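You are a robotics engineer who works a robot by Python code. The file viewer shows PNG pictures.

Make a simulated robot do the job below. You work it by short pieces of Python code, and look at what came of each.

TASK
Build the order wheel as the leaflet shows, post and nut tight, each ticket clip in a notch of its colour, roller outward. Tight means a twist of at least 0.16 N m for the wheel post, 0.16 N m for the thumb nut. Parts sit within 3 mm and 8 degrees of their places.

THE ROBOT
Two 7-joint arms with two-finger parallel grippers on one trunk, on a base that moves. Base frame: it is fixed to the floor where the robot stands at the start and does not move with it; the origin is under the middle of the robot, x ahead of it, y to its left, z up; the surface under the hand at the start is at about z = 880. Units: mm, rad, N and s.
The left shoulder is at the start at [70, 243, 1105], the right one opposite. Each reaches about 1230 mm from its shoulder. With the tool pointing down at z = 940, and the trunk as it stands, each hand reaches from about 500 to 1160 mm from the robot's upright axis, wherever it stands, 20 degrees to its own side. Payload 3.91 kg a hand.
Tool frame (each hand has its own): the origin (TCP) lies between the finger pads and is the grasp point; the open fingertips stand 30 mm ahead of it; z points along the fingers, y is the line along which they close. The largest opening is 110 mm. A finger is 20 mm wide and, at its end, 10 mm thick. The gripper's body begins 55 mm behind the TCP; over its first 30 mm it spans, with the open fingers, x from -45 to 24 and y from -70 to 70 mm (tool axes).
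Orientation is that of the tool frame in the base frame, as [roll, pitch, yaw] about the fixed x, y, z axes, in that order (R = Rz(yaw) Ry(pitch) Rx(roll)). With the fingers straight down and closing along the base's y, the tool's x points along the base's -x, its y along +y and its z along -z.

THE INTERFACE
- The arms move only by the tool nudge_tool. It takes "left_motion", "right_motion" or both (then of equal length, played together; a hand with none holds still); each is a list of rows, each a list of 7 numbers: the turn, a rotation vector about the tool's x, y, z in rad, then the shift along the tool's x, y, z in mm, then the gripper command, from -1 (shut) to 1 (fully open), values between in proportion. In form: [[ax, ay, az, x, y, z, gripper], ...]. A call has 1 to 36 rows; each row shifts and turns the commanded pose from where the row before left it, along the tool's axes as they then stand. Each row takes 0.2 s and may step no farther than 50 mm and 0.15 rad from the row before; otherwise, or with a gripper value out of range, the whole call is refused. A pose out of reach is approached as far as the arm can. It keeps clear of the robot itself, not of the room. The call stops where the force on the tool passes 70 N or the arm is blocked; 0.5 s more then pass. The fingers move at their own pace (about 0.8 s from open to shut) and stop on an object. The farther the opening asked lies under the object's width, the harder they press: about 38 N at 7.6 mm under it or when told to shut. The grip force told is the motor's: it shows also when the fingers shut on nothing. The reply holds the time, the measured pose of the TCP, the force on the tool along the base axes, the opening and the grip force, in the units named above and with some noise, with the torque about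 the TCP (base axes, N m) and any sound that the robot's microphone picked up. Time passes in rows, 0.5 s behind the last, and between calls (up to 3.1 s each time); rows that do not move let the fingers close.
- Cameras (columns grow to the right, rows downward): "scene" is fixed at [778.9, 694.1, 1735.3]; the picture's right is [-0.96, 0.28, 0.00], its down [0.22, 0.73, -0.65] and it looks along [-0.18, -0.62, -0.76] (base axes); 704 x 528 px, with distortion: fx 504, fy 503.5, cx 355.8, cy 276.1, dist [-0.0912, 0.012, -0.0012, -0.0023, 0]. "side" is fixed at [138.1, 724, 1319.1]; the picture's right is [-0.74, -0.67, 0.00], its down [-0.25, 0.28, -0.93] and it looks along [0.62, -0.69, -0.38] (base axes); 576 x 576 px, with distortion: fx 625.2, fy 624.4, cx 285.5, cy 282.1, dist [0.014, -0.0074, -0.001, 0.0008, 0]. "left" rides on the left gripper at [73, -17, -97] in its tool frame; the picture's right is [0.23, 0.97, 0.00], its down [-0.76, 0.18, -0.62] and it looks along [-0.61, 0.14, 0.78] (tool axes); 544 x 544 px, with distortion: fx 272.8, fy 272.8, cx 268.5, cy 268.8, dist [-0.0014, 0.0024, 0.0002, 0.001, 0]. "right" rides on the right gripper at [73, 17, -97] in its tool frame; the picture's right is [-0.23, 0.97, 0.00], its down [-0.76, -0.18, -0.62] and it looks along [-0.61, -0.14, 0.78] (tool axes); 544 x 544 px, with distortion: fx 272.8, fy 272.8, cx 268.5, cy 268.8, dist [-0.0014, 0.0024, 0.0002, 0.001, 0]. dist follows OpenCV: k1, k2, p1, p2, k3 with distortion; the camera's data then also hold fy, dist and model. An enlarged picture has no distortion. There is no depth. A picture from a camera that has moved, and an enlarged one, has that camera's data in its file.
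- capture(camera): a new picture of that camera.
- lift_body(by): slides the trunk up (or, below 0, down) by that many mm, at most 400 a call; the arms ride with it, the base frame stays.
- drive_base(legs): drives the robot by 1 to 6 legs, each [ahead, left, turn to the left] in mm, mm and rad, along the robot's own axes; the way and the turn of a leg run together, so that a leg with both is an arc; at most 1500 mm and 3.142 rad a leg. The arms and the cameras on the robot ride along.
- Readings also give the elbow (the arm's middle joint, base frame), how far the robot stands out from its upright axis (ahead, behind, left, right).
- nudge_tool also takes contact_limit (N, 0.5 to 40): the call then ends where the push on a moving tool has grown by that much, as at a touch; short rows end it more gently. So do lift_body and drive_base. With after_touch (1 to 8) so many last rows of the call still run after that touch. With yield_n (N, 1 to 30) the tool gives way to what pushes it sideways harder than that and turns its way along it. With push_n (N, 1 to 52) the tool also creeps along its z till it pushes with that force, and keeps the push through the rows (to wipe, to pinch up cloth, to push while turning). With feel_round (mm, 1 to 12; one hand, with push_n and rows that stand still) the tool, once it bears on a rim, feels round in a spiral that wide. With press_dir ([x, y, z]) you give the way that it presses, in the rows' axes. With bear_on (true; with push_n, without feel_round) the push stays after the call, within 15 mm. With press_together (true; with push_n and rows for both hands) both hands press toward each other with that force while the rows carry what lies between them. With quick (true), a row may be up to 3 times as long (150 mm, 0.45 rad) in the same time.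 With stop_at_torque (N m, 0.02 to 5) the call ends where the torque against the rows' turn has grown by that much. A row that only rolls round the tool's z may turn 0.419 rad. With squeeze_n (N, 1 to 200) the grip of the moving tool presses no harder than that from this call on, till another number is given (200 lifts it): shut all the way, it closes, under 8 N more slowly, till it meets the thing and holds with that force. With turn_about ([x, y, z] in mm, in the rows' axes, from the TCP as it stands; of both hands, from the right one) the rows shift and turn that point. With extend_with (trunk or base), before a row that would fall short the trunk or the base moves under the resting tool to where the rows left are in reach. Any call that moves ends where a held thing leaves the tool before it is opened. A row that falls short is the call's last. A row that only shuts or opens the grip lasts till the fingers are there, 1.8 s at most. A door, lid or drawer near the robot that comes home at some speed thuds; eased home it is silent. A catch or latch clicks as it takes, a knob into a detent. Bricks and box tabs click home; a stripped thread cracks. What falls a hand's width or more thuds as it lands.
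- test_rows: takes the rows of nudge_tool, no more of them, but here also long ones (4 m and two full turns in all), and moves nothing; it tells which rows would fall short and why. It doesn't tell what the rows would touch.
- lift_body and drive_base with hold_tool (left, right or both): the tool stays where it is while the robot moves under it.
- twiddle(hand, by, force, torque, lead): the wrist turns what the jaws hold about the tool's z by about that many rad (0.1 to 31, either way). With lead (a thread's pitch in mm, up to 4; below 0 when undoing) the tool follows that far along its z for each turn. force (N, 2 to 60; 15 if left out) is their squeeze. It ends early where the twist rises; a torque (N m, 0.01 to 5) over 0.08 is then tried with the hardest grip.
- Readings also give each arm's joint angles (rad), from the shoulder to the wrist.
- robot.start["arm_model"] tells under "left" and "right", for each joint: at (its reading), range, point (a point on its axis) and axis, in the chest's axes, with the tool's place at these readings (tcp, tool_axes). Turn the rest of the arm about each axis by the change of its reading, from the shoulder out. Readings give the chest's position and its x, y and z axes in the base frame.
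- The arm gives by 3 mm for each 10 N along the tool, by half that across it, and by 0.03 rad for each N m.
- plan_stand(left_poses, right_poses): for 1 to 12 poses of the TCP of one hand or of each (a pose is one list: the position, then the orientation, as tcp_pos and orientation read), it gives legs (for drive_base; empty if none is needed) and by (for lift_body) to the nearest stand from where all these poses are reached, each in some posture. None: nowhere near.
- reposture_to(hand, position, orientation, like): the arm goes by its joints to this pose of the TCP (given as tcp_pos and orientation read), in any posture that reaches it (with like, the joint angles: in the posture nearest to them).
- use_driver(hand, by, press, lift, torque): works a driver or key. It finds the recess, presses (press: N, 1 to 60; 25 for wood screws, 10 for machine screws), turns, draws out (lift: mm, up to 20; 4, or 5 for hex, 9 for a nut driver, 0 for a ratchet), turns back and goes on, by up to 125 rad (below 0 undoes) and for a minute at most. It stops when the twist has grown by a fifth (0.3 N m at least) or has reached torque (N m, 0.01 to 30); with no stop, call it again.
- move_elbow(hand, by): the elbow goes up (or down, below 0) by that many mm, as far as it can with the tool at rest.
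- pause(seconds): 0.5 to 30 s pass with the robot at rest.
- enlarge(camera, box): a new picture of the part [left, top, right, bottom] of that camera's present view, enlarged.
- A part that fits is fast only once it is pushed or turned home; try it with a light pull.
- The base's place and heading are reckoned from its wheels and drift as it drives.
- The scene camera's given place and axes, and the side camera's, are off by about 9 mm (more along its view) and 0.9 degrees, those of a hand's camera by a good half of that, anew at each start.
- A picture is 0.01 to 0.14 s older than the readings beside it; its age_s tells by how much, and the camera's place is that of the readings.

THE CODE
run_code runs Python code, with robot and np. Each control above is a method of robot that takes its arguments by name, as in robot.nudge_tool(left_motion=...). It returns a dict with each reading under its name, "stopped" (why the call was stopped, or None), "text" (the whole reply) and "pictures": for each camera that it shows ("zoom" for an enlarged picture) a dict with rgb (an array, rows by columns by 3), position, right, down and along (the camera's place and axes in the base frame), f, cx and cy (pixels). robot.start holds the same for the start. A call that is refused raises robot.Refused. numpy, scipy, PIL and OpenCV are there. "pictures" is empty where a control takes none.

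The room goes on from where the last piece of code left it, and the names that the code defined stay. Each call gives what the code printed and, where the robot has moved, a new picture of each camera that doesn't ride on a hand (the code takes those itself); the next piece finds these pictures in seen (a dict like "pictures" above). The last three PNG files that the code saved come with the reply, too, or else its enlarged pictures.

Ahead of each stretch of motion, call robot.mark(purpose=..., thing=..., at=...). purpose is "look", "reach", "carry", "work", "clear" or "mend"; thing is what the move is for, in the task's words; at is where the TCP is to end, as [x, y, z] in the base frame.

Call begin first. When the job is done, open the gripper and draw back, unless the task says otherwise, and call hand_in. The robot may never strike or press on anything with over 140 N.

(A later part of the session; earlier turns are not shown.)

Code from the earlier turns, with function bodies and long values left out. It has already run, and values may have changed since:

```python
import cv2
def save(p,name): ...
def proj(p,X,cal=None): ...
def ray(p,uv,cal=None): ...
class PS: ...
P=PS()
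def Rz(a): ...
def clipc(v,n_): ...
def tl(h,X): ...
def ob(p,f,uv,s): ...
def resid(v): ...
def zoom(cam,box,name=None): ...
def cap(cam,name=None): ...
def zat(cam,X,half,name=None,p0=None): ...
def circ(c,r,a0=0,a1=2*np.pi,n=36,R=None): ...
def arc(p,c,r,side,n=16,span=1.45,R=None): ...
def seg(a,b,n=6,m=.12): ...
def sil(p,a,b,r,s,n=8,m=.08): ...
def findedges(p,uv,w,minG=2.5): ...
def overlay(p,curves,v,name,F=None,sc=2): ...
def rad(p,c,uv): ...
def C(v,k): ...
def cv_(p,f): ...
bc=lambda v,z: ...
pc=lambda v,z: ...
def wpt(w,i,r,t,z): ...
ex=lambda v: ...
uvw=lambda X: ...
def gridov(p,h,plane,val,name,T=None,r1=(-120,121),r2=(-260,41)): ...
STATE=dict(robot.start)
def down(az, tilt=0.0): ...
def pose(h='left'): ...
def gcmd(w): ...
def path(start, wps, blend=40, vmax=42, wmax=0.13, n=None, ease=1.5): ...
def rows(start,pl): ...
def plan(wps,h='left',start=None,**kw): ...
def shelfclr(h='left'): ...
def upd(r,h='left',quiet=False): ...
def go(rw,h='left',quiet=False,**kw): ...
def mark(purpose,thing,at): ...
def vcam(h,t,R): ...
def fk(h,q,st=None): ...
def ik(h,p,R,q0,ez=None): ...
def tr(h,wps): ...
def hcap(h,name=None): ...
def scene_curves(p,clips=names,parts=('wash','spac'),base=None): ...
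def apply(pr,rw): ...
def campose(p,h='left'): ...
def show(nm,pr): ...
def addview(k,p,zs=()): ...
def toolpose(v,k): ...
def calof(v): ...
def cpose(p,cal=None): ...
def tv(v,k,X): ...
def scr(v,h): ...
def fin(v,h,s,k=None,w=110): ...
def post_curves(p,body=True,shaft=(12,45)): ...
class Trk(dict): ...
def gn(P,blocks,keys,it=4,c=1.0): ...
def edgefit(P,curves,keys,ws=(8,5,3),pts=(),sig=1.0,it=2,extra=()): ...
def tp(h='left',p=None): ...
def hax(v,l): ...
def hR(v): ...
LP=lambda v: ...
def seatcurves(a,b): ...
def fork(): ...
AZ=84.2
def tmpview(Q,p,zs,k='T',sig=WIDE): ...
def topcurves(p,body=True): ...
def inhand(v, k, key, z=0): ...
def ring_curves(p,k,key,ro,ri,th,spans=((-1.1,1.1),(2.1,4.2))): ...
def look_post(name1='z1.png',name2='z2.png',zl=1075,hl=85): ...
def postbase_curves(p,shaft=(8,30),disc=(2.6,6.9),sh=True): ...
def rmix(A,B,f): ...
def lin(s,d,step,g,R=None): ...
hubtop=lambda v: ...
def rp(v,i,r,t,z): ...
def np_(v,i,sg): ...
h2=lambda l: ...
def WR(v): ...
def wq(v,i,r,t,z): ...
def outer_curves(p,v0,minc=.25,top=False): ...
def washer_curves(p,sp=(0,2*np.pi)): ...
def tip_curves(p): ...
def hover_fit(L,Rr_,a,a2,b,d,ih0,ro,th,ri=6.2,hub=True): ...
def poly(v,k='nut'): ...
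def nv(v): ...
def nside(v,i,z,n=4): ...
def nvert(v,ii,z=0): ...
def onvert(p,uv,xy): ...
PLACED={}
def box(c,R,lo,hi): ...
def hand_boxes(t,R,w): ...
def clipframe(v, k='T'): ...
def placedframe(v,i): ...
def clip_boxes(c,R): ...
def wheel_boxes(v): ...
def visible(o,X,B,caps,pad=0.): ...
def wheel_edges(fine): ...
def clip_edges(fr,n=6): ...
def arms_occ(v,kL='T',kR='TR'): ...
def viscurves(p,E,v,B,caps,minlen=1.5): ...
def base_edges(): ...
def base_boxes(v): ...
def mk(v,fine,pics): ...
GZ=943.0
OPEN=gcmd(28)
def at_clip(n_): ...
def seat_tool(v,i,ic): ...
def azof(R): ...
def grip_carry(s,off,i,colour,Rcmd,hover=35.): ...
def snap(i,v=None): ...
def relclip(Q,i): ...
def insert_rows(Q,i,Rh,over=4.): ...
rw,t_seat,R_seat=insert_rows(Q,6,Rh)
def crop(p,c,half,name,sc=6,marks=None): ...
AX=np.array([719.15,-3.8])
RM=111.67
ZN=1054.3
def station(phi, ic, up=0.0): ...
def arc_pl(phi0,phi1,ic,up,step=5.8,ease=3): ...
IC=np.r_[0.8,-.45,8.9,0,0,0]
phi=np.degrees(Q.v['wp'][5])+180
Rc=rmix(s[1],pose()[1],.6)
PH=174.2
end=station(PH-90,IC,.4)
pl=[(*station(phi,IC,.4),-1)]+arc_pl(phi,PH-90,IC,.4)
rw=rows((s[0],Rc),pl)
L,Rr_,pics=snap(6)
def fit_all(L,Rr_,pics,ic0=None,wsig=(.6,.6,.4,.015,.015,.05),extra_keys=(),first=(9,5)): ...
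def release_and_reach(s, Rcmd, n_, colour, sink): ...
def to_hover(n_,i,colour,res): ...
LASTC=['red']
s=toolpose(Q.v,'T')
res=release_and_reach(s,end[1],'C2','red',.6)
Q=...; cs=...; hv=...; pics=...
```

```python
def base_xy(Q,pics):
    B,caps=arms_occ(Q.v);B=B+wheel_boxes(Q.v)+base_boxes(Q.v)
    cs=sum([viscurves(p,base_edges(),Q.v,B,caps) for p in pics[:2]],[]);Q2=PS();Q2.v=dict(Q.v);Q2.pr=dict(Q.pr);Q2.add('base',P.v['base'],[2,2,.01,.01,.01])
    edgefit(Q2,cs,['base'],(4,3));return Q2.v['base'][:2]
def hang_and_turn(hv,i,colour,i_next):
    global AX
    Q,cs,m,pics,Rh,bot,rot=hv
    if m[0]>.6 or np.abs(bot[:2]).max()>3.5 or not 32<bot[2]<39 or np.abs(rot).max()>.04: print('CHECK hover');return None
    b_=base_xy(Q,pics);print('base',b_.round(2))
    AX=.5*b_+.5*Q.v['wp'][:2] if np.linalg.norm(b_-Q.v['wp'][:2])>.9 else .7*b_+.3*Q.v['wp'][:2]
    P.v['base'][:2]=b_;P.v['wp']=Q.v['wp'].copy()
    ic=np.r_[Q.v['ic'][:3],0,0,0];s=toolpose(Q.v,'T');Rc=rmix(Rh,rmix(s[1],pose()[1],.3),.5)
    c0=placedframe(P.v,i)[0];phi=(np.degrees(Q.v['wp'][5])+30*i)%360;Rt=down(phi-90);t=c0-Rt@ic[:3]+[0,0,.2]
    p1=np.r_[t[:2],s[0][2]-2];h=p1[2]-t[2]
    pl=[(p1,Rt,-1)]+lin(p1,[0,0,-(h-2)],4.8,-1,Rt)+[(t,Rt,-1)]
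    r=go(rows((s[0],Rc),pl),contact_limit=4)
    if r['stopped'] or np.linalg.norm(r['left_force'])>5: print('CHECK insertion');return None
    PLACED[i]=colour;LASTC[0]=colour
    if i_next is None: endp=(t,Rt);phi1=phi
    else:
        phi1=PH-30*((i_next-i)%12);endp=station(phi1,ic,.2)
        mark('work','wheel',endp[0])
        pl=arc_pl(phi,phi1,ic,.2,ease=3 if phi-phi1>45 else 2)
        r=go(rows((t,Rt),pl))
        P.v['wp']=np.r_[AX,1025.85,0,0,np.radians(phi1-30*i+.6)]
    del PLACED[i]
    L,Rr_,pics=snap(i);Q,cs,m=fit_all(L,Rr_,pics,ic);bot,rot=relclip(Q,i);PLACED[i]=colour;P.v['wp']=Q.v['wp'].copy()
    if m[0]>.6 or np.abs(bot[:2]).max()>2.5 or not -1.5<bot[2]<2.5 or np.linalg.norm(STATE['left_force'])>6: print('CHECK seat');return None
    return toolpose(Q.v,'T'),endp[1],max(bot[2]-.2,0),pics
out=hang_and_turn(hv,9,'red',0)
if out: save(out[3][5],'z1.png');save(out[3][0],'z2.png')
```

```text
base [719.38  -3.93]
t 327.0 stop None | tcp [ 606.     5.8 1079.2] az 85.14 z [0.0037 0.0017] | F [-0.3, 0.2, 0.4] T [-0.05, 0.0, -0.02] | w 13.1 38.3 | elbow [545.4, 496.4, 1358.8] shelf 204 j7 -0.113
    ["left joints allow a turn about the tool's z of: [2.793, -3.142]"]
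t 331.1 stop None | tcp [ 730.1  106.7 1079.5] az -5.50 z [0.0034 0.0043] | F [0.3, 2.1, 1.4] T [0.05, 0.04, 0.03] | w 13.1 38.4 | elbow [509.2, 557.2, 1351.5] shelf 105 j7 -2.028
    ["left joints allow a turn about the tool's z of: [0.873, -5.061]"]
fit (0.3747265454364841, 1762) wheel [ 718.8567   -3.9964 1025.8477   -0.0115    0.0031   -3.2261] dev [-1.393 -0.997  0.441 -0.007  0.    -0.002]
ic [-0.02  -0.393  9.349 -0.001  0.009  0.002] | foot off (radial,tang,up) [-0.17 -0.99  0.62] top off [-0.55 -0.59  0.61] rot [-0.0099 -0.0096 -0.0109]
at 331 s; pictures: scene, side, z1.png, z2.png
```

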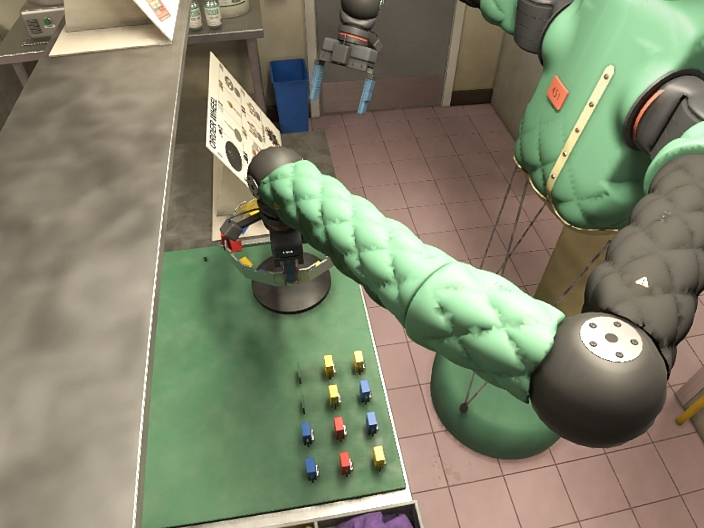

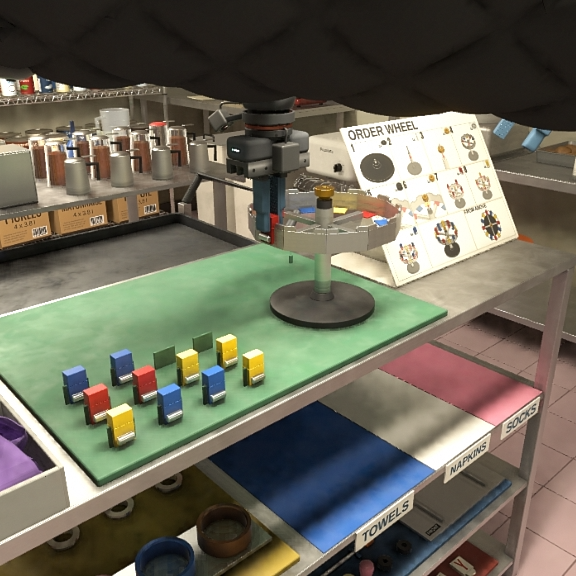

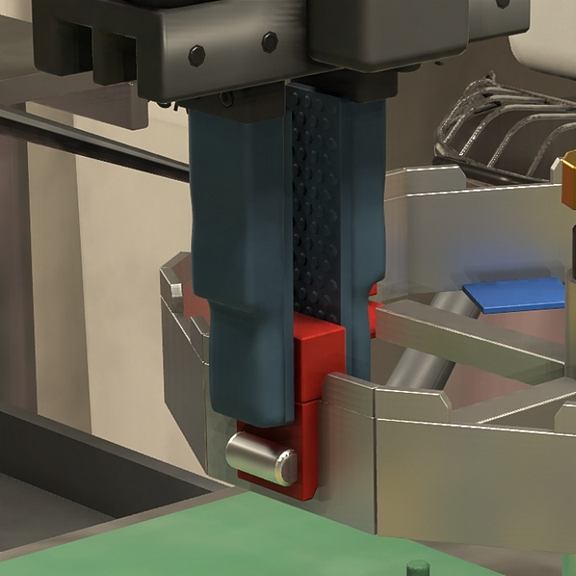

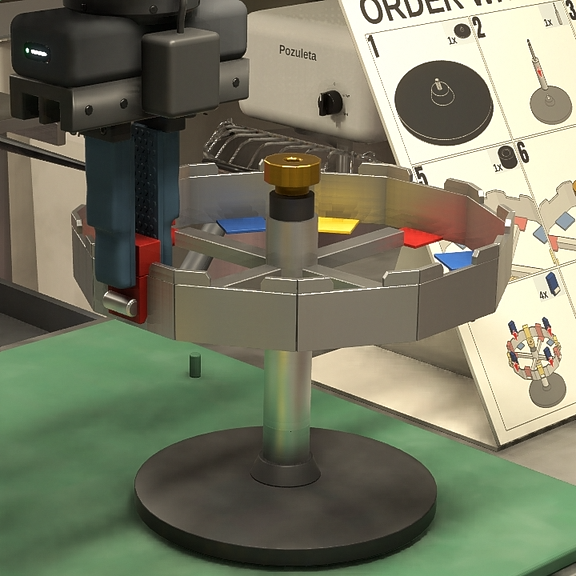

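```python
def tabcolour(Q,i,pics):
    p=pics[3];u=proj(p,wq(Q.v,i,97,-8,2),Q.v)[0].astype(int);c=p['rgb'][u[1]-3:u[1]+4,u[0]-3:u[0]+4].reshape(-1,3).mean(0)
    hue=cv2.cvtColor(np.uint8([[c]]),cv2.COLOR_RGB2HSV)[0,0,0];return ('red' if hue<12 or hue>165 else 'yellow' if hue<38 else 'blue' if 90<hue<135 else '?'),c.round()
P.v['cl'][2]=15.6;ZN=1054.9
_pf=placedframe
def cycle(out,n_,i,colour,i_next):
    print('---',n_,i,colour)
    res=release_and_reach(out[0],out[1],n_,colour,max(out[2]-.5,0))
    if not res: return None
    hv=to_hover(n_,i,colour,res)
    if not hv: return None
    globals()['HV']=hv
    tc=tabcolour(hv[0],i,hv[3]);print('tab',tc)
    if tc[0]!=colour: print('CHECK colour');return None
    return hang_and_turn(hv,i,colour,i_next)
P.v['cl'][2]=16.1;ZN=1054.8   # seat half a millimetre higher, as the touches showed
out=(out[0],out[1],0.,out[3])
out=cycle(out,'B3',0,'red',3)
if out: out=cycle(out,'B4',3,'red',4)
if out: save(out[3][0],'z1.png');save(out[3][1],'z2.png')
```

```text
--- B3 0 red
t 336.3 stop None | tcp [707.8 351.9 943.4] az 84.11 z [-0.0018 -0.0018] | F [-0.7, -0.8, 0.4] T [0.01, -0.03, 0.06] | w 28.2 0.1 | elbow [370.6, 694.8, 1294.1] shelf 236 j7 -0.791
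    ["left joints allow a turn about the tool's z of: [2.094, -3.84]"]
B3 fit (0.2444551222972549, 55) off [ 0.39 -1.06  9.94] dev [ 0.698 -1.502 -0.176  0.002 -0.003  0.   ]
true [708.15 351.53 943.14] az 84.26 z [-0.003  -0.0032]
t 336.9 stop None | tcp [707.4 352.  943.8] az 84.17 z [ 0.0016 -0.0002] | F [-1.1, 0.0, 0.6] T [0.03, 0.03, 0.0] | w 13.0 37.7 | elbow [369.5, 692.2, 1295.0] shelf 237 j7 -0.787
    ["left joints allow a turn about the tool's z of: [2.094, -3.84]"]
t 340.3 stop None | tcp [ 605.8    6.6 1114.8] az 85.08 z [ 0.0035 -0.0013] | F [0.7, -0.3, -0.6] T [0.03, -0.02, -0.02] | w 13.0 38.4 | elbow [539.4, 502.7, 1382.7] shelf 193 j7 -0.12
    ["left joints allow a turn about the tool's z of: [2.793, -3.142]"]
fit (0.37726258409272817, 2210) wheel [ 718.682    -3.8354 1025.804    -0.0017    0.0001   -3.2338] dev [ 1.027 -0.455 -0.257 -0.002 -0.001 -0.001]
ic [ 0.99  -0.406  9.152  0.001 -0.003  0.   ] | foot off (radial,tang,up) [ 1.77 -1.98 35.34] top off [ 1.96 -2.24 35.34] rot [0.0067 0.005  0.0086]
tab ('red', array([124.,  31.,  23.]))
base [719.42  -3.95]
t 342.1 stop stopped in row 6 (left hand): the force on the tool changed by as much as was asked; the commanded pose now lies on the row's line, as far along as the tool got | tcp [ 608.1    3.8 1097.8] az 84.80 z [-0.0015  0.0011] | F [-0.5, 0.5, -0.2] T [-0.01, 0.03, 0.0] | w 13.0 38.3 | elbow [542.0, 496.2, 1375.5] shelf 194 j7 -0.129
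    ["left joints allow a turn about the tool's z of: [2.793, -3.142]", "stopped in row 6 (left hand): the force on the tool changed by as much as was asked; the commanded pose now lies on the row's line, as far along as the tool got"]
CHECK insertion
at 342 s; pictures: scene, side, 414_zoom.png, 415_zoom.png, 417_zoom.png
```

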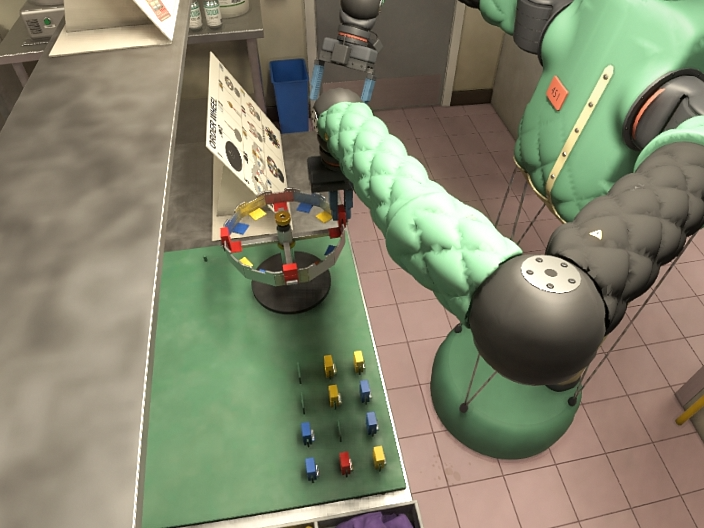

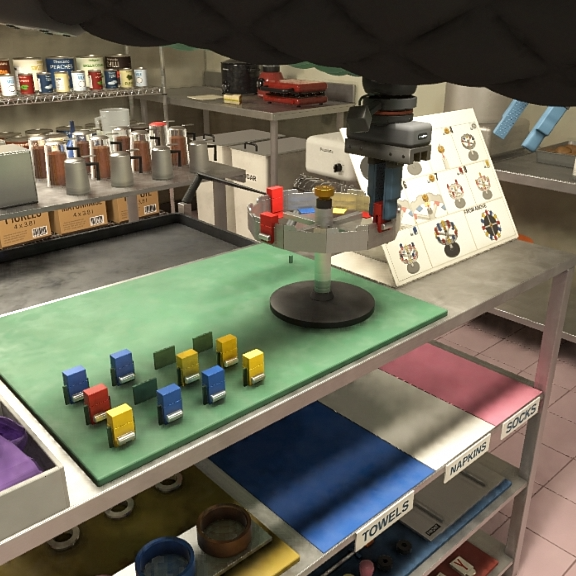

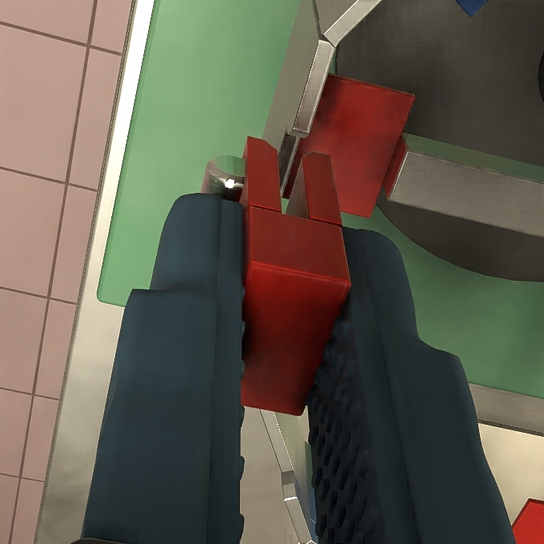

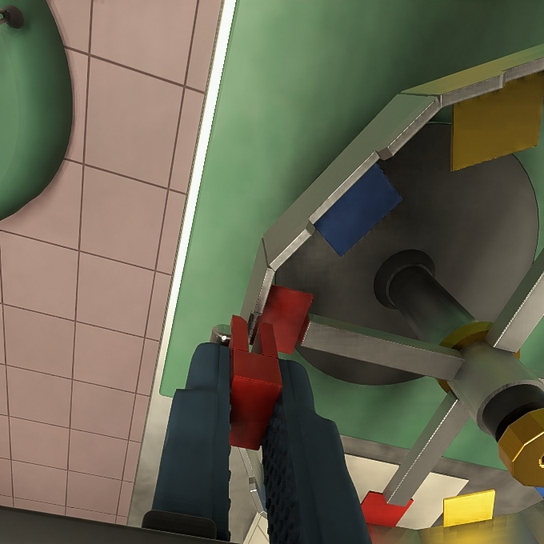

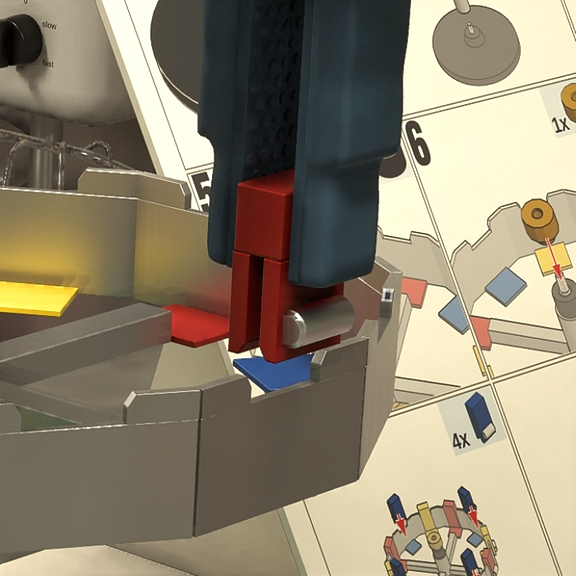

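```python
ic=np.r_[HV[0].v['ic'][:3],0,0,0]
L,Rr_,pics=snap(0);Q,cs,m=fit_all(L,Rr_,pics,ic,wsig=(.6,.6,.5,.03,.03,.05),first=(12,8,5));bot,rot=relclip(Q,0);show('true',toolpose(Q.v,'T'))
save(pics[3],'z1.png');save(pics[5],'z2.png')
```

```text
fit (0.3972856446331514, 2063) wheel [ 719.4217   -3.626  1025.873    -0.0027    0.0077   -3.2218] dev [-0.033  1.083  0.03  -0.003 -0.001 -0.001]
ic [ 1.07  -0.427  9.086  0.001 -0.001 -0.   ] | foot off (radial,tang,up) [-0.46  0.44 17.01] top off [-0.09  0.42 17.01] rot [ 0.0005  0.0093 -0.0108]
true [ 608.95    3.99 1097.35] az 84.76 z [ 0.0022 -0.0034]
at 342 s; pictures: z1.png, z2.png
```

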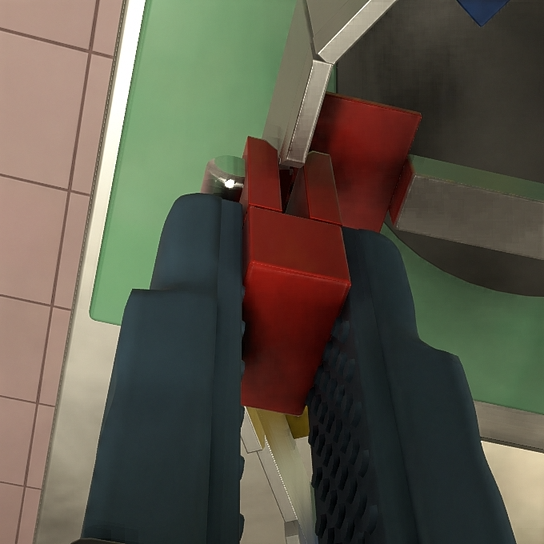

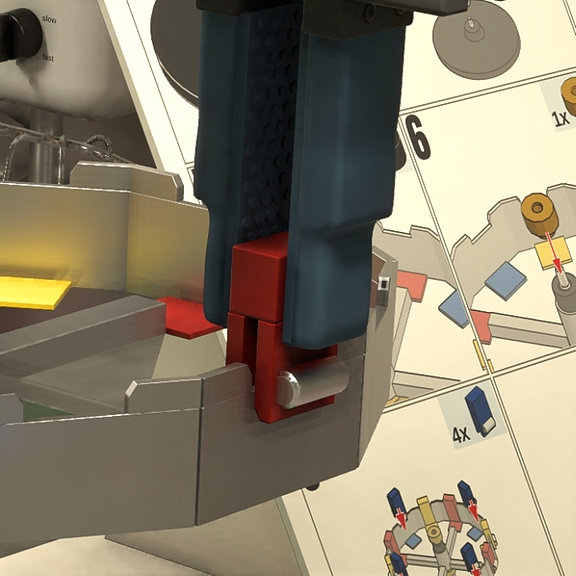

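```python
def finish(Q,i,colour,i_next,Rh,gain=.6,ic=None):
    global AX
    P.v['wp']=Q.v['wp'].copy()
    ic=np.r_[Q.v['ic'][:3],0,0,0];s=toolpose(Q.v,'T');Rc=rmix(Rh,rmix(s[1],pose()[1],.3),.5)
    phi=(np.degrees(Q.v['wp'][5])+30*i)%360;Rt=down(phi-90)
    v=dict(P.v);v['wp']=np.r_[.5*(AX+Q.v['wp'][:2]),1025.83,0,0,Q.v['wp'][5]]
    t=placedframe(v,i)[0]-Rt@ic[:3]+[0,0,.2]
    s0=np.r_[t[:2]+(s[0][:2]-t[:2])*gain,s[0][2]]      # the commanded pose lies between the aim and the measure
    p1=np.r_[t[:2],s[0][2]-2];h=p1[2]-t[2]
    pl=[(p1,Rt,-1)]+lin(p1,[0,0,-(h-2)],4.8,-1,Rt)+[(t,Rt,-1)]
    r=go(rows((s0,Rc),pl),contact_limit=6)
    if r['stopped'] or np.linalg.norm(r['left_force'])>5: print('CHECK insertion');return None
    PLACED[i]=colour;LASTC[0]=colour
    if i_next is None: endp=(t,Rt)
    else:
        phi1=PH-30*((i_next-i)%12);endp=station(phi1,ic,.2)
        mark('work','wheel',endp[0])
        r=go(rows((t,Rt),arc_pl(phi,phi1,ic,.2,ease=3 if phi-phi1>45 else 2)))
        P.v['wp']=np.r_[AX,1025.85,0,0,np.radians(phi1-30*i+.6)]
    del PLACED[i]
    L,Rr_,pics=snap(i);Q,cs,m=fit_all(L,Rr_,pics,ic);bot,rot=relclip(Q,i);PLACED[i]=colour;P.v['wp']=Q.v['wp'].copy()
    if m[0]>.6 or np.abs(bot[:2]).max()>2.5 or not -1.5<bot[2]<2.5 or np.linalg.norm(STATE['left_force'])>6: print('CHECK seat');return None
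    s=toolpose(Q.v,'T');s=(s[0]*.6+endp[0]*.4,s[1])
    return s,endp[1],max(bot[2]+.3,0),pics
def hang_and_turn(hv,i,colour,i_next):
    global AX
    Q,cs,m,pics,Rh,bot,rot=hv
    if m[0]>.6 or np.abs(bot[:2]).max()>3.5 or not 32<bot[2]<39 or np.abs(rot).max()>.04: print('CHECK hover');return None
    b_=base_xy(Q,pics);print('base',b_.round(2));AX=b_+[-.2,.15];P.v['base'][:2]=b_
    return finish(Q,i,colour,i_next,Rh)
mark('carry','red ticket clip',station(174.8,ic)[0])
out=finish(Q,0,'red',3,down(84.7),gain=.7)
if out: out=cycle(out,'B4',3,'red',4)
if out: save(out[3][0],'z1.png');save(out[3][1],'z2.png')
```

```text
t 343.4 stop None | tcp [ 607.2    2.6 1079.7] az 85.20 z [-0.0024  0.0022] | F [0.1, 0.0, 0.7] T [-0.01, 0.0, 0.0] | w 13.0 37.7 | elbow [547.7, 495.0, 1362.9] shelf 201 j7 -0.113
    ["left joints allow a turn about the tool's z of: [2.793, -3.142]"]
t 347.5 stop None | tcp [ 728.4  105.9 1079.3] az -6.13 z [-0.0007  0.0027] | F [-0.6, 0.9, 0.4] T [0.01, 0.01, 0.04] | w 13.0 37.8 | elbow [509.2, 557.1, 1348.6] shelf 106 j7 -2.037
    ["left joints allow a turn about the tool's z of: [0.873, -5.061]"]
fit (0.3776635640052822, 1720) wheel [ 719.7122   -3.9927 1025.7572   -0.001    -0.0002    1.4924] dev [-0.521 -0.135  0.57  -0.005  0.001 -0.004]
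ic [ 0.815 -0.4    9.155  0.002  0.006  0.001] | foot off (radial,tang,up) [-0.15 -0.92  0.78] top off [-0.19 -0.81  0.78] rot [-0.0028 -0.0011 -0.0237]
--- B4 3 red
t 352.7 stop None | tcp [715.3 413.5 944.5] az 84.00 z [-0.0046  0.0005] | F [0.0, -0.2, -1.0] T [0.01, 0.0, 0.03] | w 28.1 0.0 | elbow [336.2, 714.3, 1296.2] shelf 234 j7 -0.916
    ["left joints allow a turn about the tool's z of: [2.094, -3.84]"]
B4 fit (0.29307004251341096, 55) off [-1.43 -1.2  11.12] dev [ 0.768  0.495 -0.446  0.002 -0.003 -0.001]
true [714.83 414.65 944.31] az 84.09 z [-0.0049 -0.0028]
t 354.1 stop None | tcp [711.8 414.3 945. ] az 84.00 z [ 0.0034 -0.0024] | F [0.5, 0.3, -0.5] T [0.03, -0.01, -0.04] | w 12.9 37.9 | elbow [336.6, 713.7, 1296.5] shelf 237 j7 -0.909
    ["left joints allow a turn about the tool's z of: [2.094, -3.84]"]
t 357.8 stop None | tcp [ 608.4    4.  1114.3] az 85.66 z [-0.0037 -0.0017] | F [-0.9, 0.6, 0.4] T [-0.04, -0.02, 0.01] | w 12.9 37.6 | elbow [542.7, 496.7, 1381.2] shelf 189 j7 -0.112
    ["left joints allow a turn about the tool's z of: [2.793, -3.142]"]
fit (0.38355478022527745, 2116) wheel [ 719.5857   -3.9289 1025.7741   -0.0015    0.        1.488 ] dev [ 0.464 -0.452  0.845 -0.002 -0.001  0.001]
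ic [-0.543 -0.425  9.624  0.003 -0.001  0.001] | foot off (radial,tang,up) [ 1.6   2.65 33.78] top off [ 1.52  2.56 33.78] rot [ 0.0022 -0.0021  0.0065]
tab ('red', array([133.,  36.,  28.]))
base [719.41  -3.95]
t 360.6 stop None | tcp [ 608.4    4.4 1081.3] az 85.08 z [-0.0026  0.0002] | F [1.4, 0.2, 1.0] T [-0.03, -0.07, 0.05] | w 12.9 37.8 | elbow [543.0, 500.1, 1363.5] shelf 200 j7 -0.117
    ["left joints allow a turn about the tool's z of: [2.793, -3.142]"]
t 362.7 stop None | tcp [ 627.2   59.5 1083.4] az 54.14 z [ 0.0013 -0.0009] | F [-0.3, -0.1, -0.2] T [0.01, 0.03, 0.01] | w 12.9 38.1 | elbow [516.2, 544.8, 1359.9] shelf 188 j7 -0.759
    ["left joints allow a turn about the tool's z of: [2.094, -3.665]"]
fit (0.4556577886084972, 1890) wheel [ 719.6793   -3.0566 1025.8051   -0.0009   -0.0002    0.9728] dev [ 0.57  -1.305 -0.484 -0.001 -0.002 -0.   ]
ic [-0.674 -0.5    9.27   0.001  0.016 -0.003] | foot off (radial,tang,up) [-0.04 -1.25  2.24] top off [ 0.08 -0.67  2.24] rot [-0.0146  0.0028 -0.0249]
at 363 s; pictures: scene, side, z1.png, z2.png
```

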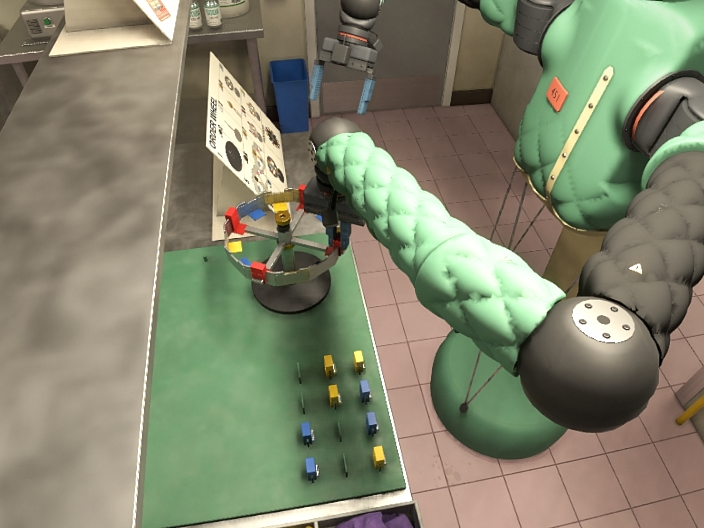

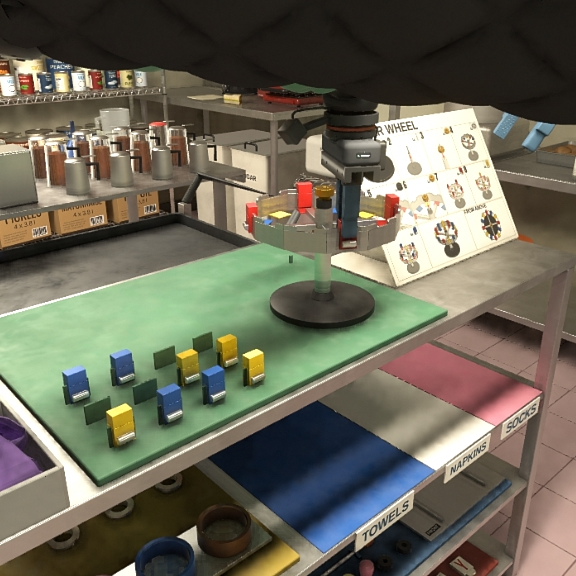

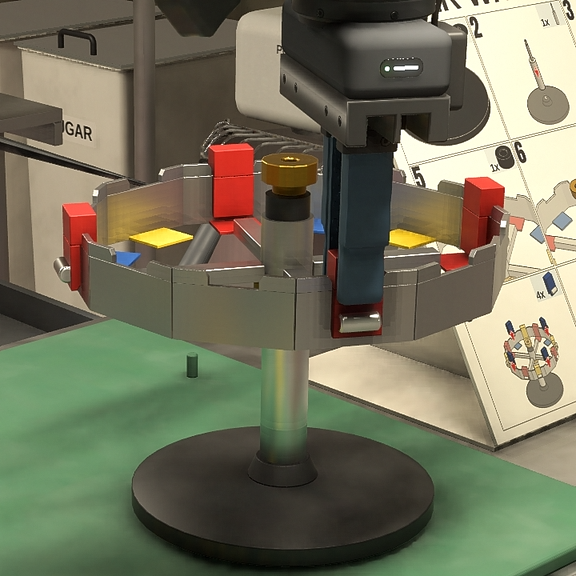

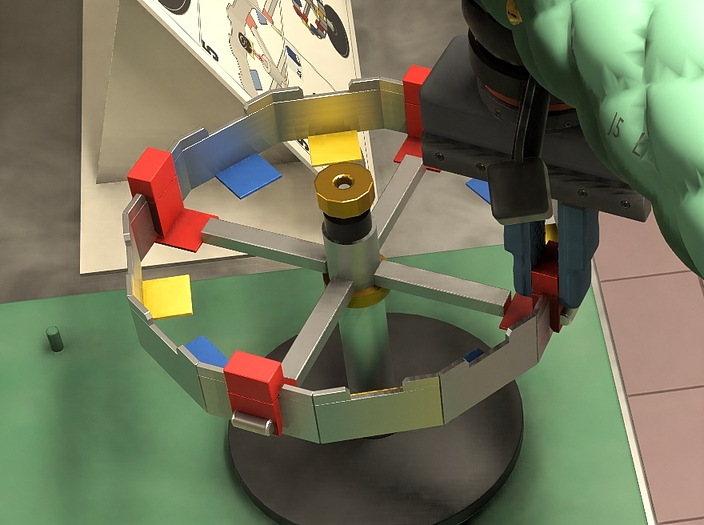

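```python
def release_and_reach(s,Rcmd,n_,colour,sink):
    G_=np.r_[P.v[n_],GZ];Rc=rmix(Rcmd,rmix(tp()[1],pose()[1],.4),.4);az0=azof(Rc)
    mark('clear',LASTC[0]+' ticket clip',s[0]+[0,0,32])
    pre=[[0,0,0,0,0,float(sink),-1],[0,0,0,0,0,0,OPEN]] if sink>.8 else [[0,0,0,0,0,float(sink),OPEN]]
    go(pre,quiet=True)
    p0=s[0]-[0,0,sink];d_=G_[:2]-p0[:2];d_/=np.linalg.norm(d_)
    t=next(t for t in np.arange(20,300,5.) if np.linalg.norm(p0[:2]+d_*t-AX)>182)
    mark('reach',colour+' ticket clip',G_)
    wps=[(p0+[0,0,40],down(az0),OPEN),((*(p0[:2]+d_*t),1114),down(az0+(AZ-az0)*.35),OPEN),((*G_[:2],1000),down(AZ),OPEN),(G_,down(AZ),OPEN)]
    pl=path((p0,Rc,OPEN),wps,blend=[12,26,22],vmax=38,wmax=.14,ease=2.5)
    for q in pl[3:]:
        r_=np.linalg.norm(q[0][:2]-AX)
        if (r_<158 and q[0][2]<1108) or (r_<200 and q[0][2]<1030): print('path low',r_,q[0]);return None
    if STATE['left_grip_width']<24: print('not open');return None
    rw=rows((p0,Rc),pl);tx=robot.test_rows(left_motion=rw)['text']
    if not tx.startswith('every'): print(tx);return None
    go(rw);res=at_clip(n_)
    return res
out=cycle(out,'B1',4,'yellow',7)
if out: out=cycle(out,'B2',7,'yellow',10)
if out: save(out[3][0],'z1.png');save(out[3][1],'z2.png')
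```

```text
--- B1 4 yellow
t 366.5 stop None | tcp [694.4 231.2 943.5] az 84.00 z [-0.0012  0.0041] | F [0.3, -0.3, 0.0] T [0.0, -0.02, 0.0] | w 27.9 0.0 | elbow [438.4, 640.0, 1295.6] shelf 237 j7 -0.569
    ["left joints allow a turn about the tool's z of: [2.443, -3.491]"]
B1 fit (0.2322430852404066, 55) off [-1.39 -0.01  9.85] dev [ 0.943 -0.574  0.479  0.001 -0.001 -0.001]
true [694.41 230.2  943.05] az 84.00 z [-0.0029  0.001 ]
t 367.3 stop None | tcp [694.  228.  944.3] az 84.45 z [-0.0032  0.0043] | F [-0.3, -0.3, 0.3] T [0.0, 0.02, 0.03] | w 13.2 38.1 | elbow [441.1, 639.3, 1294.4] shelf 236 j7 -0.557
    ["left joints allow a turn about the tool's z of: [2.443, -3.491]"]
t 370.0 stop None | tcp [ 605.5    3.4 1116.9] az 85.60 z [ 0.0025 -0.0012] | F [0.2, 0.2, 0.5] T [0.0, -0.01, -0.02] | w 13.2 37.2 | elbow [541.8, 498.4, 1383.6] shelf 192 j7 -0.11
    ["left joints allow a turn about the tool's z of: [2.793, -3.142]"]
fit (0.4351829811081713, 2053) wheel [ 719.5402   -3.0851 1025.8332   -0.0017    0.0001    0.9721] dev [-0.493  0.384  0.21  -0.002 -0.001 -0.002]
ic [ 0.534 -0.46  10.66  -0.004 -0.002 -0.001] | foot off (radial,tang,up) [ 2.03  0.7  34.71] top off [ 2.34  0.67 34.71] rot [0.0009 0.0078 0.0017]
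tab ('yellow', array([165., 129.,  26.]))
base [719.41  -4.01]
t 372.1 stop None | tcp [ 609.5    5.5 1082.5] az 85.54 z [0.0027 0.0008] | F [0.1, -0.4, 0.5] T [0.0, 0.01, 0.0] | w 13.2 37.8 | elbow [546.2, 495.8, 1362.8] shelf 199 j7 -0.108
    ["left joints allow a turn about the tool's z of: [2.793, -3.142]"]
t 376.2 stop None | tcp [ 730.9  106.2 1082.4] az -5.67 z [0.0008 0.0076] | F [-0.2, 0.6, 0.5] T [0.06, -0.05, 0.01] | w 13.2 38.2 | elbow [511.7, 553.2, 1351.6] shelf 102 j7 -2.03
    ["left joints allow a turn about the tool's z of: [0.873, -5.061]"]
fit (0.36746531798909626, 1511) wheel [ 718.8873   -4.0569 1025.7533   -0.0011    0.0007   -0.6125] dev [ 1.05   1.041 -0.885 -0.003  0.002 -0.006]
ic [ 0.23  -0.374 10.923 -0.002  0.001  0.004] | foot off (radial,tang,up) [-0.36 -0.96  0.08] top off [-0.46 -0.9   0.08] rot [-0.0013 -0.0027 -0.0091]
--- B2 7 yellow
t 381.2 stop None | tcp [702.2 290.9 943.5] az 84.00 z [-0.006  -0.0034] | F [-0.5, 0.0, -0.1] T [-0.01, -0.01, -0.04] | w 27.7 0.0 | elbow [403.1, 672.4, 1293.1] shelf 235 j7 -0.681
    ["left joints allow a turn about the tool's z of: [2.269, -3.665]"]
B2 fit (0.4381247039751728, 56) off [ 0.71 -1.98  8.71] dev [-0.642  0.202 -0.099  0.002  0.001 -0.   ]
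true [702.62 289.53 941.91] az 84.08 z [-0.0049 -0.0037]
t 381.9 stop None | tcp [700.8 289.6 942.9] az 84.05 z [0.0059 0.0024] | F [0.0, 0.8, 0.4] T [-0.01, -0.01, 0.0] | w 13.0 38.4 | elbow [404.2, 669.5, 1294.8] shelf 238 j7 -0.67
    ["left joints allow a turn about the tool's z of: [2.269, -3.665]"]
t 385.2 stop None | tcp [ 607.5    6.8 1114.1] az 85.03 z [0.0057 0.0005] | F [-1.0, 0.3, -0.8] T [0.02, -0.03, 0.02] | w 13.0 37.7 | elbow [539.8, 501.8, 1379.5] shelf 192 j7 -0.122
    ["left joints allow a turn about the tool's z of: [2.793, -3.142]"]
fit (0.40736452450536803, 2018) wheel [ 718.812    -3.9011 1025.8583   -0.0018   -0.       -0.6211] dev [ 0.591  0.13   0.64  -0.001 -0.001 -0.001]
ic [ 0.424 -0.459  9.226 -0.009 -0.     0.   ] | foot off (radial,tang,up) [ 0.4  -0.65 33.67] top off [ 0.99 -0.77 33.67] rot [0.0031 0.015  0.0141]
tab ('yellow', array([150., 117.,  20.]))
base [719.43  -4.  ]
t 387.7 stop None | tcp [ 607.1    4.5 1080. ] az 84.45 z [0.0038 0.0016] | F [-0.5, -0.4, -0.3] T [0.02, 0.06, -0.03] | w 13.0 37.9 | elbow [543.0, 498.4, 1362.4] shelf 203 j7 -0.126
    ["left joints allow a turn about the tool's z of: [2.793, -3.142]"]
t 391.8 stop None | tcp [ 730.2  106.4 1081.4] az -6.02 z [0.0008 0.0076] | F [-0.4, 0.7, -1.7] T [0.05, -0.01, 0.04] | w 13.0 37.9 | elbow [511.2, 553.9, 1355.8] shelf 103 j7 -2.037
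    ["left joints allow a turn about the tool's z of: [0.873, -5.061]"]
fit (0.3449767943525013, 1482) wheel [ 719.1671   -4.2362 1025.7517   -0.0002    0.0005   -2.178 ] dev [ 0.833  1.271  0.198 -0.004 -0.    -0.006]
ic [ 0.247 -0.44   9.111 -0.007  0.     0.003] | foot off (radial,tang,up) [-0.4  -0.84  1.32] top off [-0.28 -0.9   1.32] rot [ 0.0016  0.0029 -0.0184]
at 392 s; pictures: scene, side, z1.png, z2.png
```

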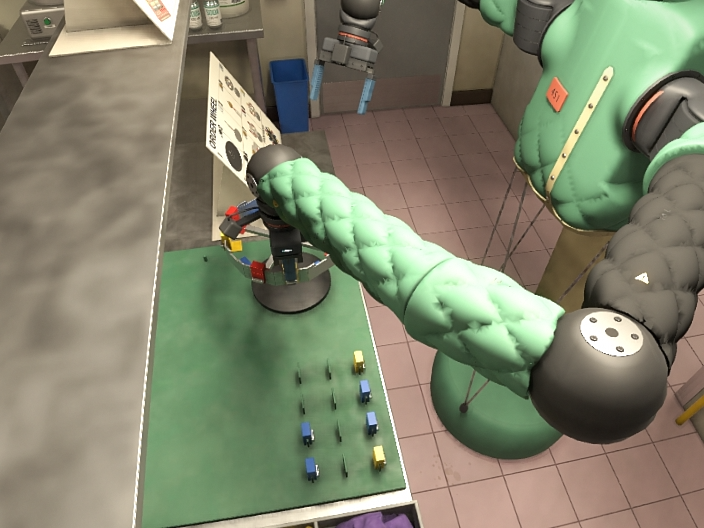

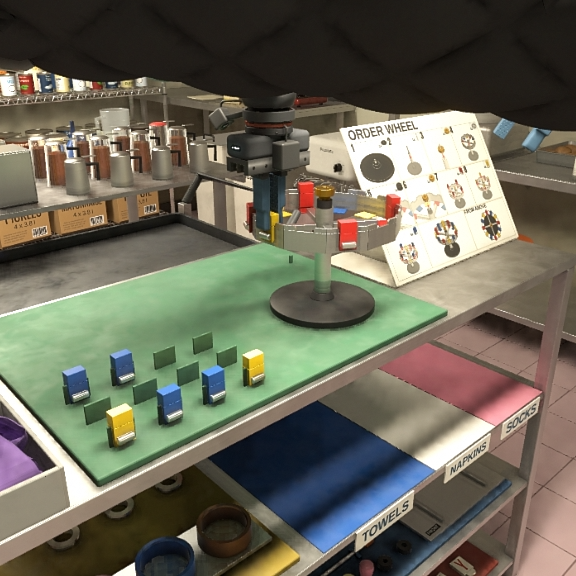

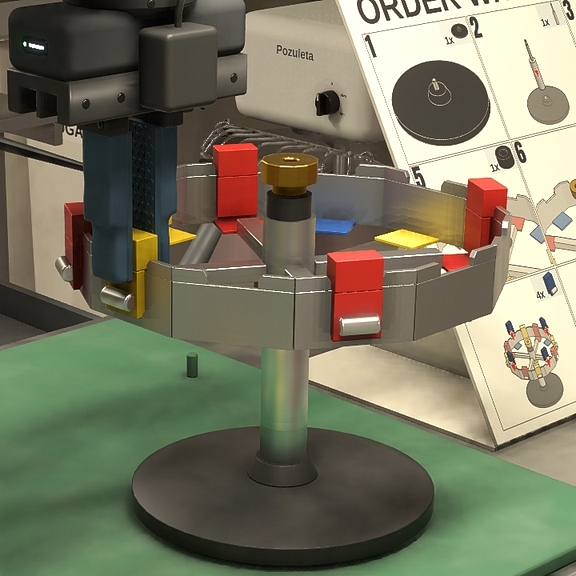

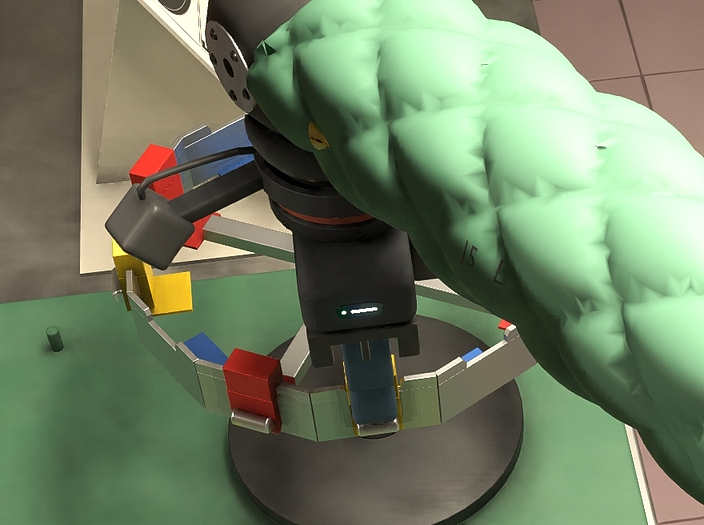

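```python
out=cycle(out,'A1',10,'yellow',1)
if out: out=cycle(out,'A4',1,'yellow',2)
if out: save(out[3][0],'z1.png');save(out[3][1],'z2.png')
```

```text
--- A1 10 yellow
t 396.4 stop None | tcp [638.5 234.3 942.8] az 84.17 z [0.0029 0.0027] | F [-0.2, 0.1, -0.2] T [0.02, 0.01, 0.0] | w 28.1 0.1 | elbow [416.0, 660.3, 1294.3] shelf 274 j7 -0.489
    ["left joints allow a turn about the tool's z of: [2.443, -3.491]"]
A1 fit (0.22572014436642132, 55) off [ 0.66 -0.44  9.56] dev [-0.304  0.928 -0.12   0.002 -0.002  0.001]
true [639.07 233.99 942.76] az 84.17 z [-0.0004  0.0001]
t 397.3 stop None | tcp [637.9 236.  942.6] az 84.28 z [-0.0049 -0.0025] | F [-0.7, -0.2, 0.1] T [0.01, 0.03, -0.02] | w 13.0 37.8 | elbow [412.2, 658.8, 1294.2] shelf 274 j7 -0.496
    ["left joints allow a turn about the tool's z of: [2.443, -3.491]"]
t 400.1 stop None | tcp [ 609.1    4.7 1114.9] az 85.14 z [ 0.0024 -0.0022] | F [-0.9, -0.3, 0.1] T [0.02, -0.02, -0.01] | w 13.0 38.1 | elbow [542.0, 500.4, 1380.3] shelf 190 j7 -0.122
    ["left joints allow a turn about the tool's z of: [2.793, -3.142]"]
fit (0.4155999371281558, 1975) wheel [ 719.0705   -4.1053 1025.7657   -0.0022    0.0012   -2.1895] dev [-0.216  0.208  0.398 -0.001 -0.    -0.   ]
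ic [ 0.304 -0.453  9.688 -0.001 -0.004 -0.002] | foot off (radial,tang,up) [-1.17  2.12 34.81] top off [-0.95  1.88 34.81] rot [0.006  0.0056 0.0145]
tab ('yellow', array([169., 135.,  24.]))
base [719.44  -3.99]
t 402.4 stop None | tcp [ 607.     5.3 1079.8] az 84.51 z [-0.0008 -0.0019] | F [0.4, 0.7, 1.0] T [-0.01, 0.03, -0.01] | w 13.0 38.0 | elbow [543.1, 501.0, 1363.0] shelf 202 j7 -0.126
    ["left joints allow a turn about the tool's z of: [2.793, -3.142]"]
t 406.7 stop None | tcp [ 729.5  106.8 1081.2] az -5.67 z [-0.001   0.0097] | F [0.1, 2.7, -1.3] T [0.05, -0.01, 0.07] | w 13.0 37.7 | elbow [510.9, 555.6, 1352.4] shelf 104 j7 -2.03
    ["left joints allow a turn about the tool's z of: [0.873, -5.061]"]
fit (0.34591293842583853, 1439) wheel [ 719.6841   -4.0352 1025.8078   -0.0012   -0.       -3.7357] dev [-0.863  0.058 -0.14  -0.005  0.001 -0.002]
ic [ 0.08  -0.417  9.718 -0.001 -0.     0.004] | foot off (radial,tang,up) [-0.18 -0.7   0.39] top off [-0.3  -0.85  0.39] rot [ 0.004  -0.0029 -0.0295]
--- A4 1 yellow
t 411.8 stop None | tcp [658.1 420.1 943.6] az 83.88 z [-0.002  -0.0038] | F [0.4, 0.5, 0.3] T [-0.02, -0.05, -0.03] | w 28.2 0.0 | elbow [296.0, 732.8, 1297.7] shelf 273 j7 -0.871
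    ["left joints allow a turn about the tool's z of: [2.094, -3.84]"]
A4 fit (0.3834614270847627, 55) off [-0.45 -0.4  10.11] dev [ 0.826 -0.273  0.109 -0.    -0.002  0.002]
true [658.48 419.8  943.31] az 83.97 z [-0.0019 -0.0045]
t 412.5 stop None | tcp [657.4 418.7 942.2] az 83.88 z [-0.002  -0.0038] | F [-0.4, -0.9, -1.0] T [0.01, -0.02, -0.02] | w 13.1 38.3 | elbow [296.0, 732.8, 1297.7] shelf 274 j7 -0.871
    ["left joints allow a turn about the tool's z of: [2.094, -3.84]"]
t 416.8 stop None | tcp [ 607.6    3.9 1115.4] az 86.06 z [-0.0007 -0.001 ] | F [0.7, -0.7, -0.3] T [0.03, -0.01, -0.01] | w 13.1 37.8 | elbow [541.5, 500.0, 1381.8] shelf 190 j7 -0.106
    ["left joints allow a turn about the tool's z of: [2.793, -3.142]"]
fit (0.41794646473315067, 1903) wheel [ 719.5737   -3.9    1025.7768   -0.0015    0.0008   -3.7412] dev [ 1.273 -0.086 -0.838 -0.001 -0.001 -0.   ]
ic [ 1.035 -0.362  9.517 -0.002  0.001  0.001] | foot off (radial,tang,up) [ 0.62 -0.38 34.77] top off [ 0.75 -0.5  34.77] rot [0.003  0.0035 0.0079]
tab ('yellow', array([166., 131.,  24.]))
base [719.43  -4.  ]
t 419.0 stop None | tcp [ 606.4    3.5 1080.1] az 85.66 z [-0.0018 -0.0029] | F [0.8, -0.3, 0.2] T [-0.01, -0.06, 0.01] | w 13.1 37.9 | elbow [544.4, 497.7, 1365.9] shelf 202 j7 -0.108
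    ["left joints allow a turn about the tool's z of: [2.793, -3.142]"]
t 420.9 stop None | tcp [ 629.    58.6 1081.4] az 54.09 z [-0.0001  0.0026] | F [0.2, -1.2, 0.0] T [-0.01, -0.01, 0.02] | w 13.1 38.1 | elbow [514.6, 545.6, 1359.1] shelf 186 j7 -0.757
    ["left joints allow a turn about the tool's z of: [2.094, -3.665]"]
fit (0.4333178191144721, 1648) wheel [ 719.7894   -3.3556 1025.744    -0.0012   -0.0002    2.0149] dev [ 0.148 -0.858 -0.143 -0.002  0.001 -0.004]
ic [ 0.859 -0.28   9.651  0.     0.009 -0.   ] | foot off (radial,tang,up) [-0.2  -0.83  1.13] top off [-0.15 -0.47  1.13] rot [-0.009   0.0013 -0.0182]
at 421 s; pictures: scene, side, z1.png, z2.png
```

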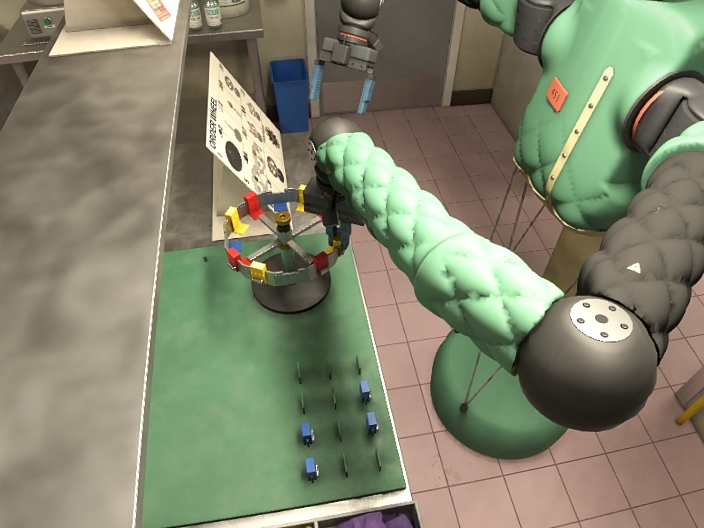

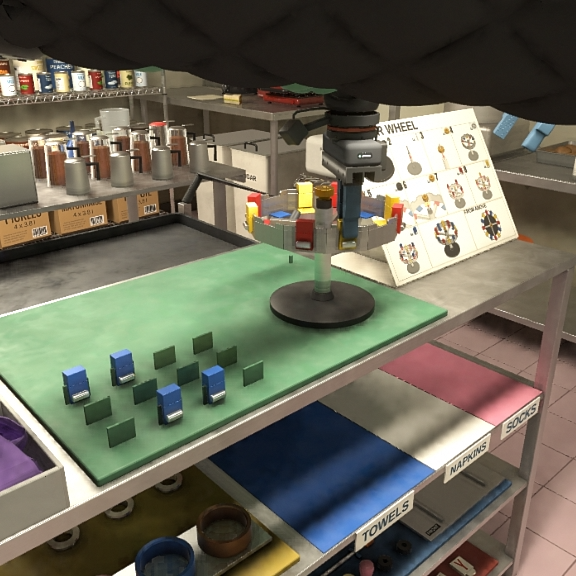

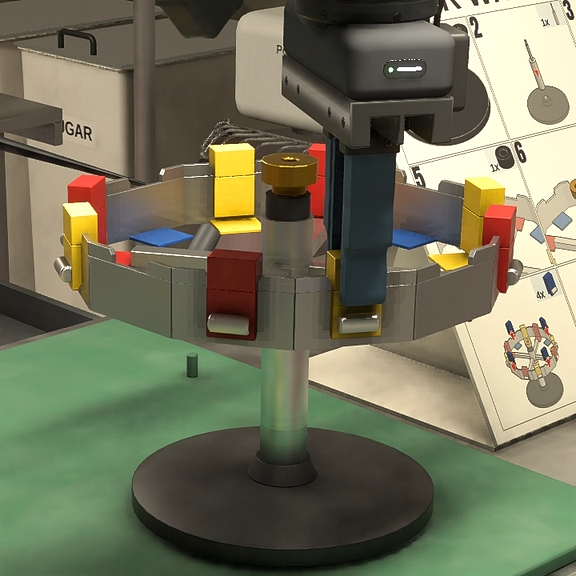

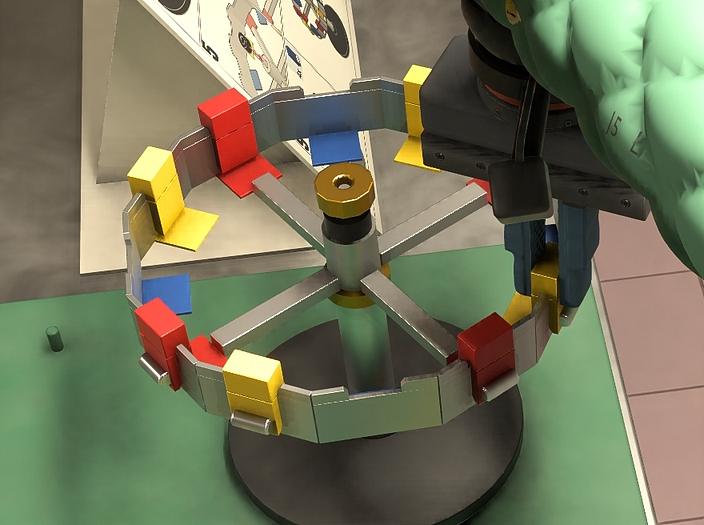

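```python
out=cycle(out,'C4',2,'blue',5)
if out: out=cycle(out,'C3',5,'blue',8)
if out: save(out[3][0],'z1.png');save(out[3][1],'z2.png')
```

```text
--- C4 2 blue
t 426.4 stop None | tcp [769.  407.2 945. ] az 83.88 z [0.0003 0.007 ] | F [-0.5, -0.2, -0.4] T [0.01, -0.01, 0.0] | w 27.9 0.1 | elbow [375.0, 686.9, 1294.6] shelf 207 j7 -0.96
    ["left joints allow a turn about the tool's z of: [1.92, -3.84]"]
C4 fit (0.3357043973833682, 56) off [ 0.56 -0.19 12.02] dev [ 0.824  0.697 -1.68   0.002 -0.002 -0.001]
true [769.11 407.12 945.22] az 83.96 z [-0.0003  0.0026]
CHECK clip
at 426 s; pictures: scene, side, 612_zoom.png
```

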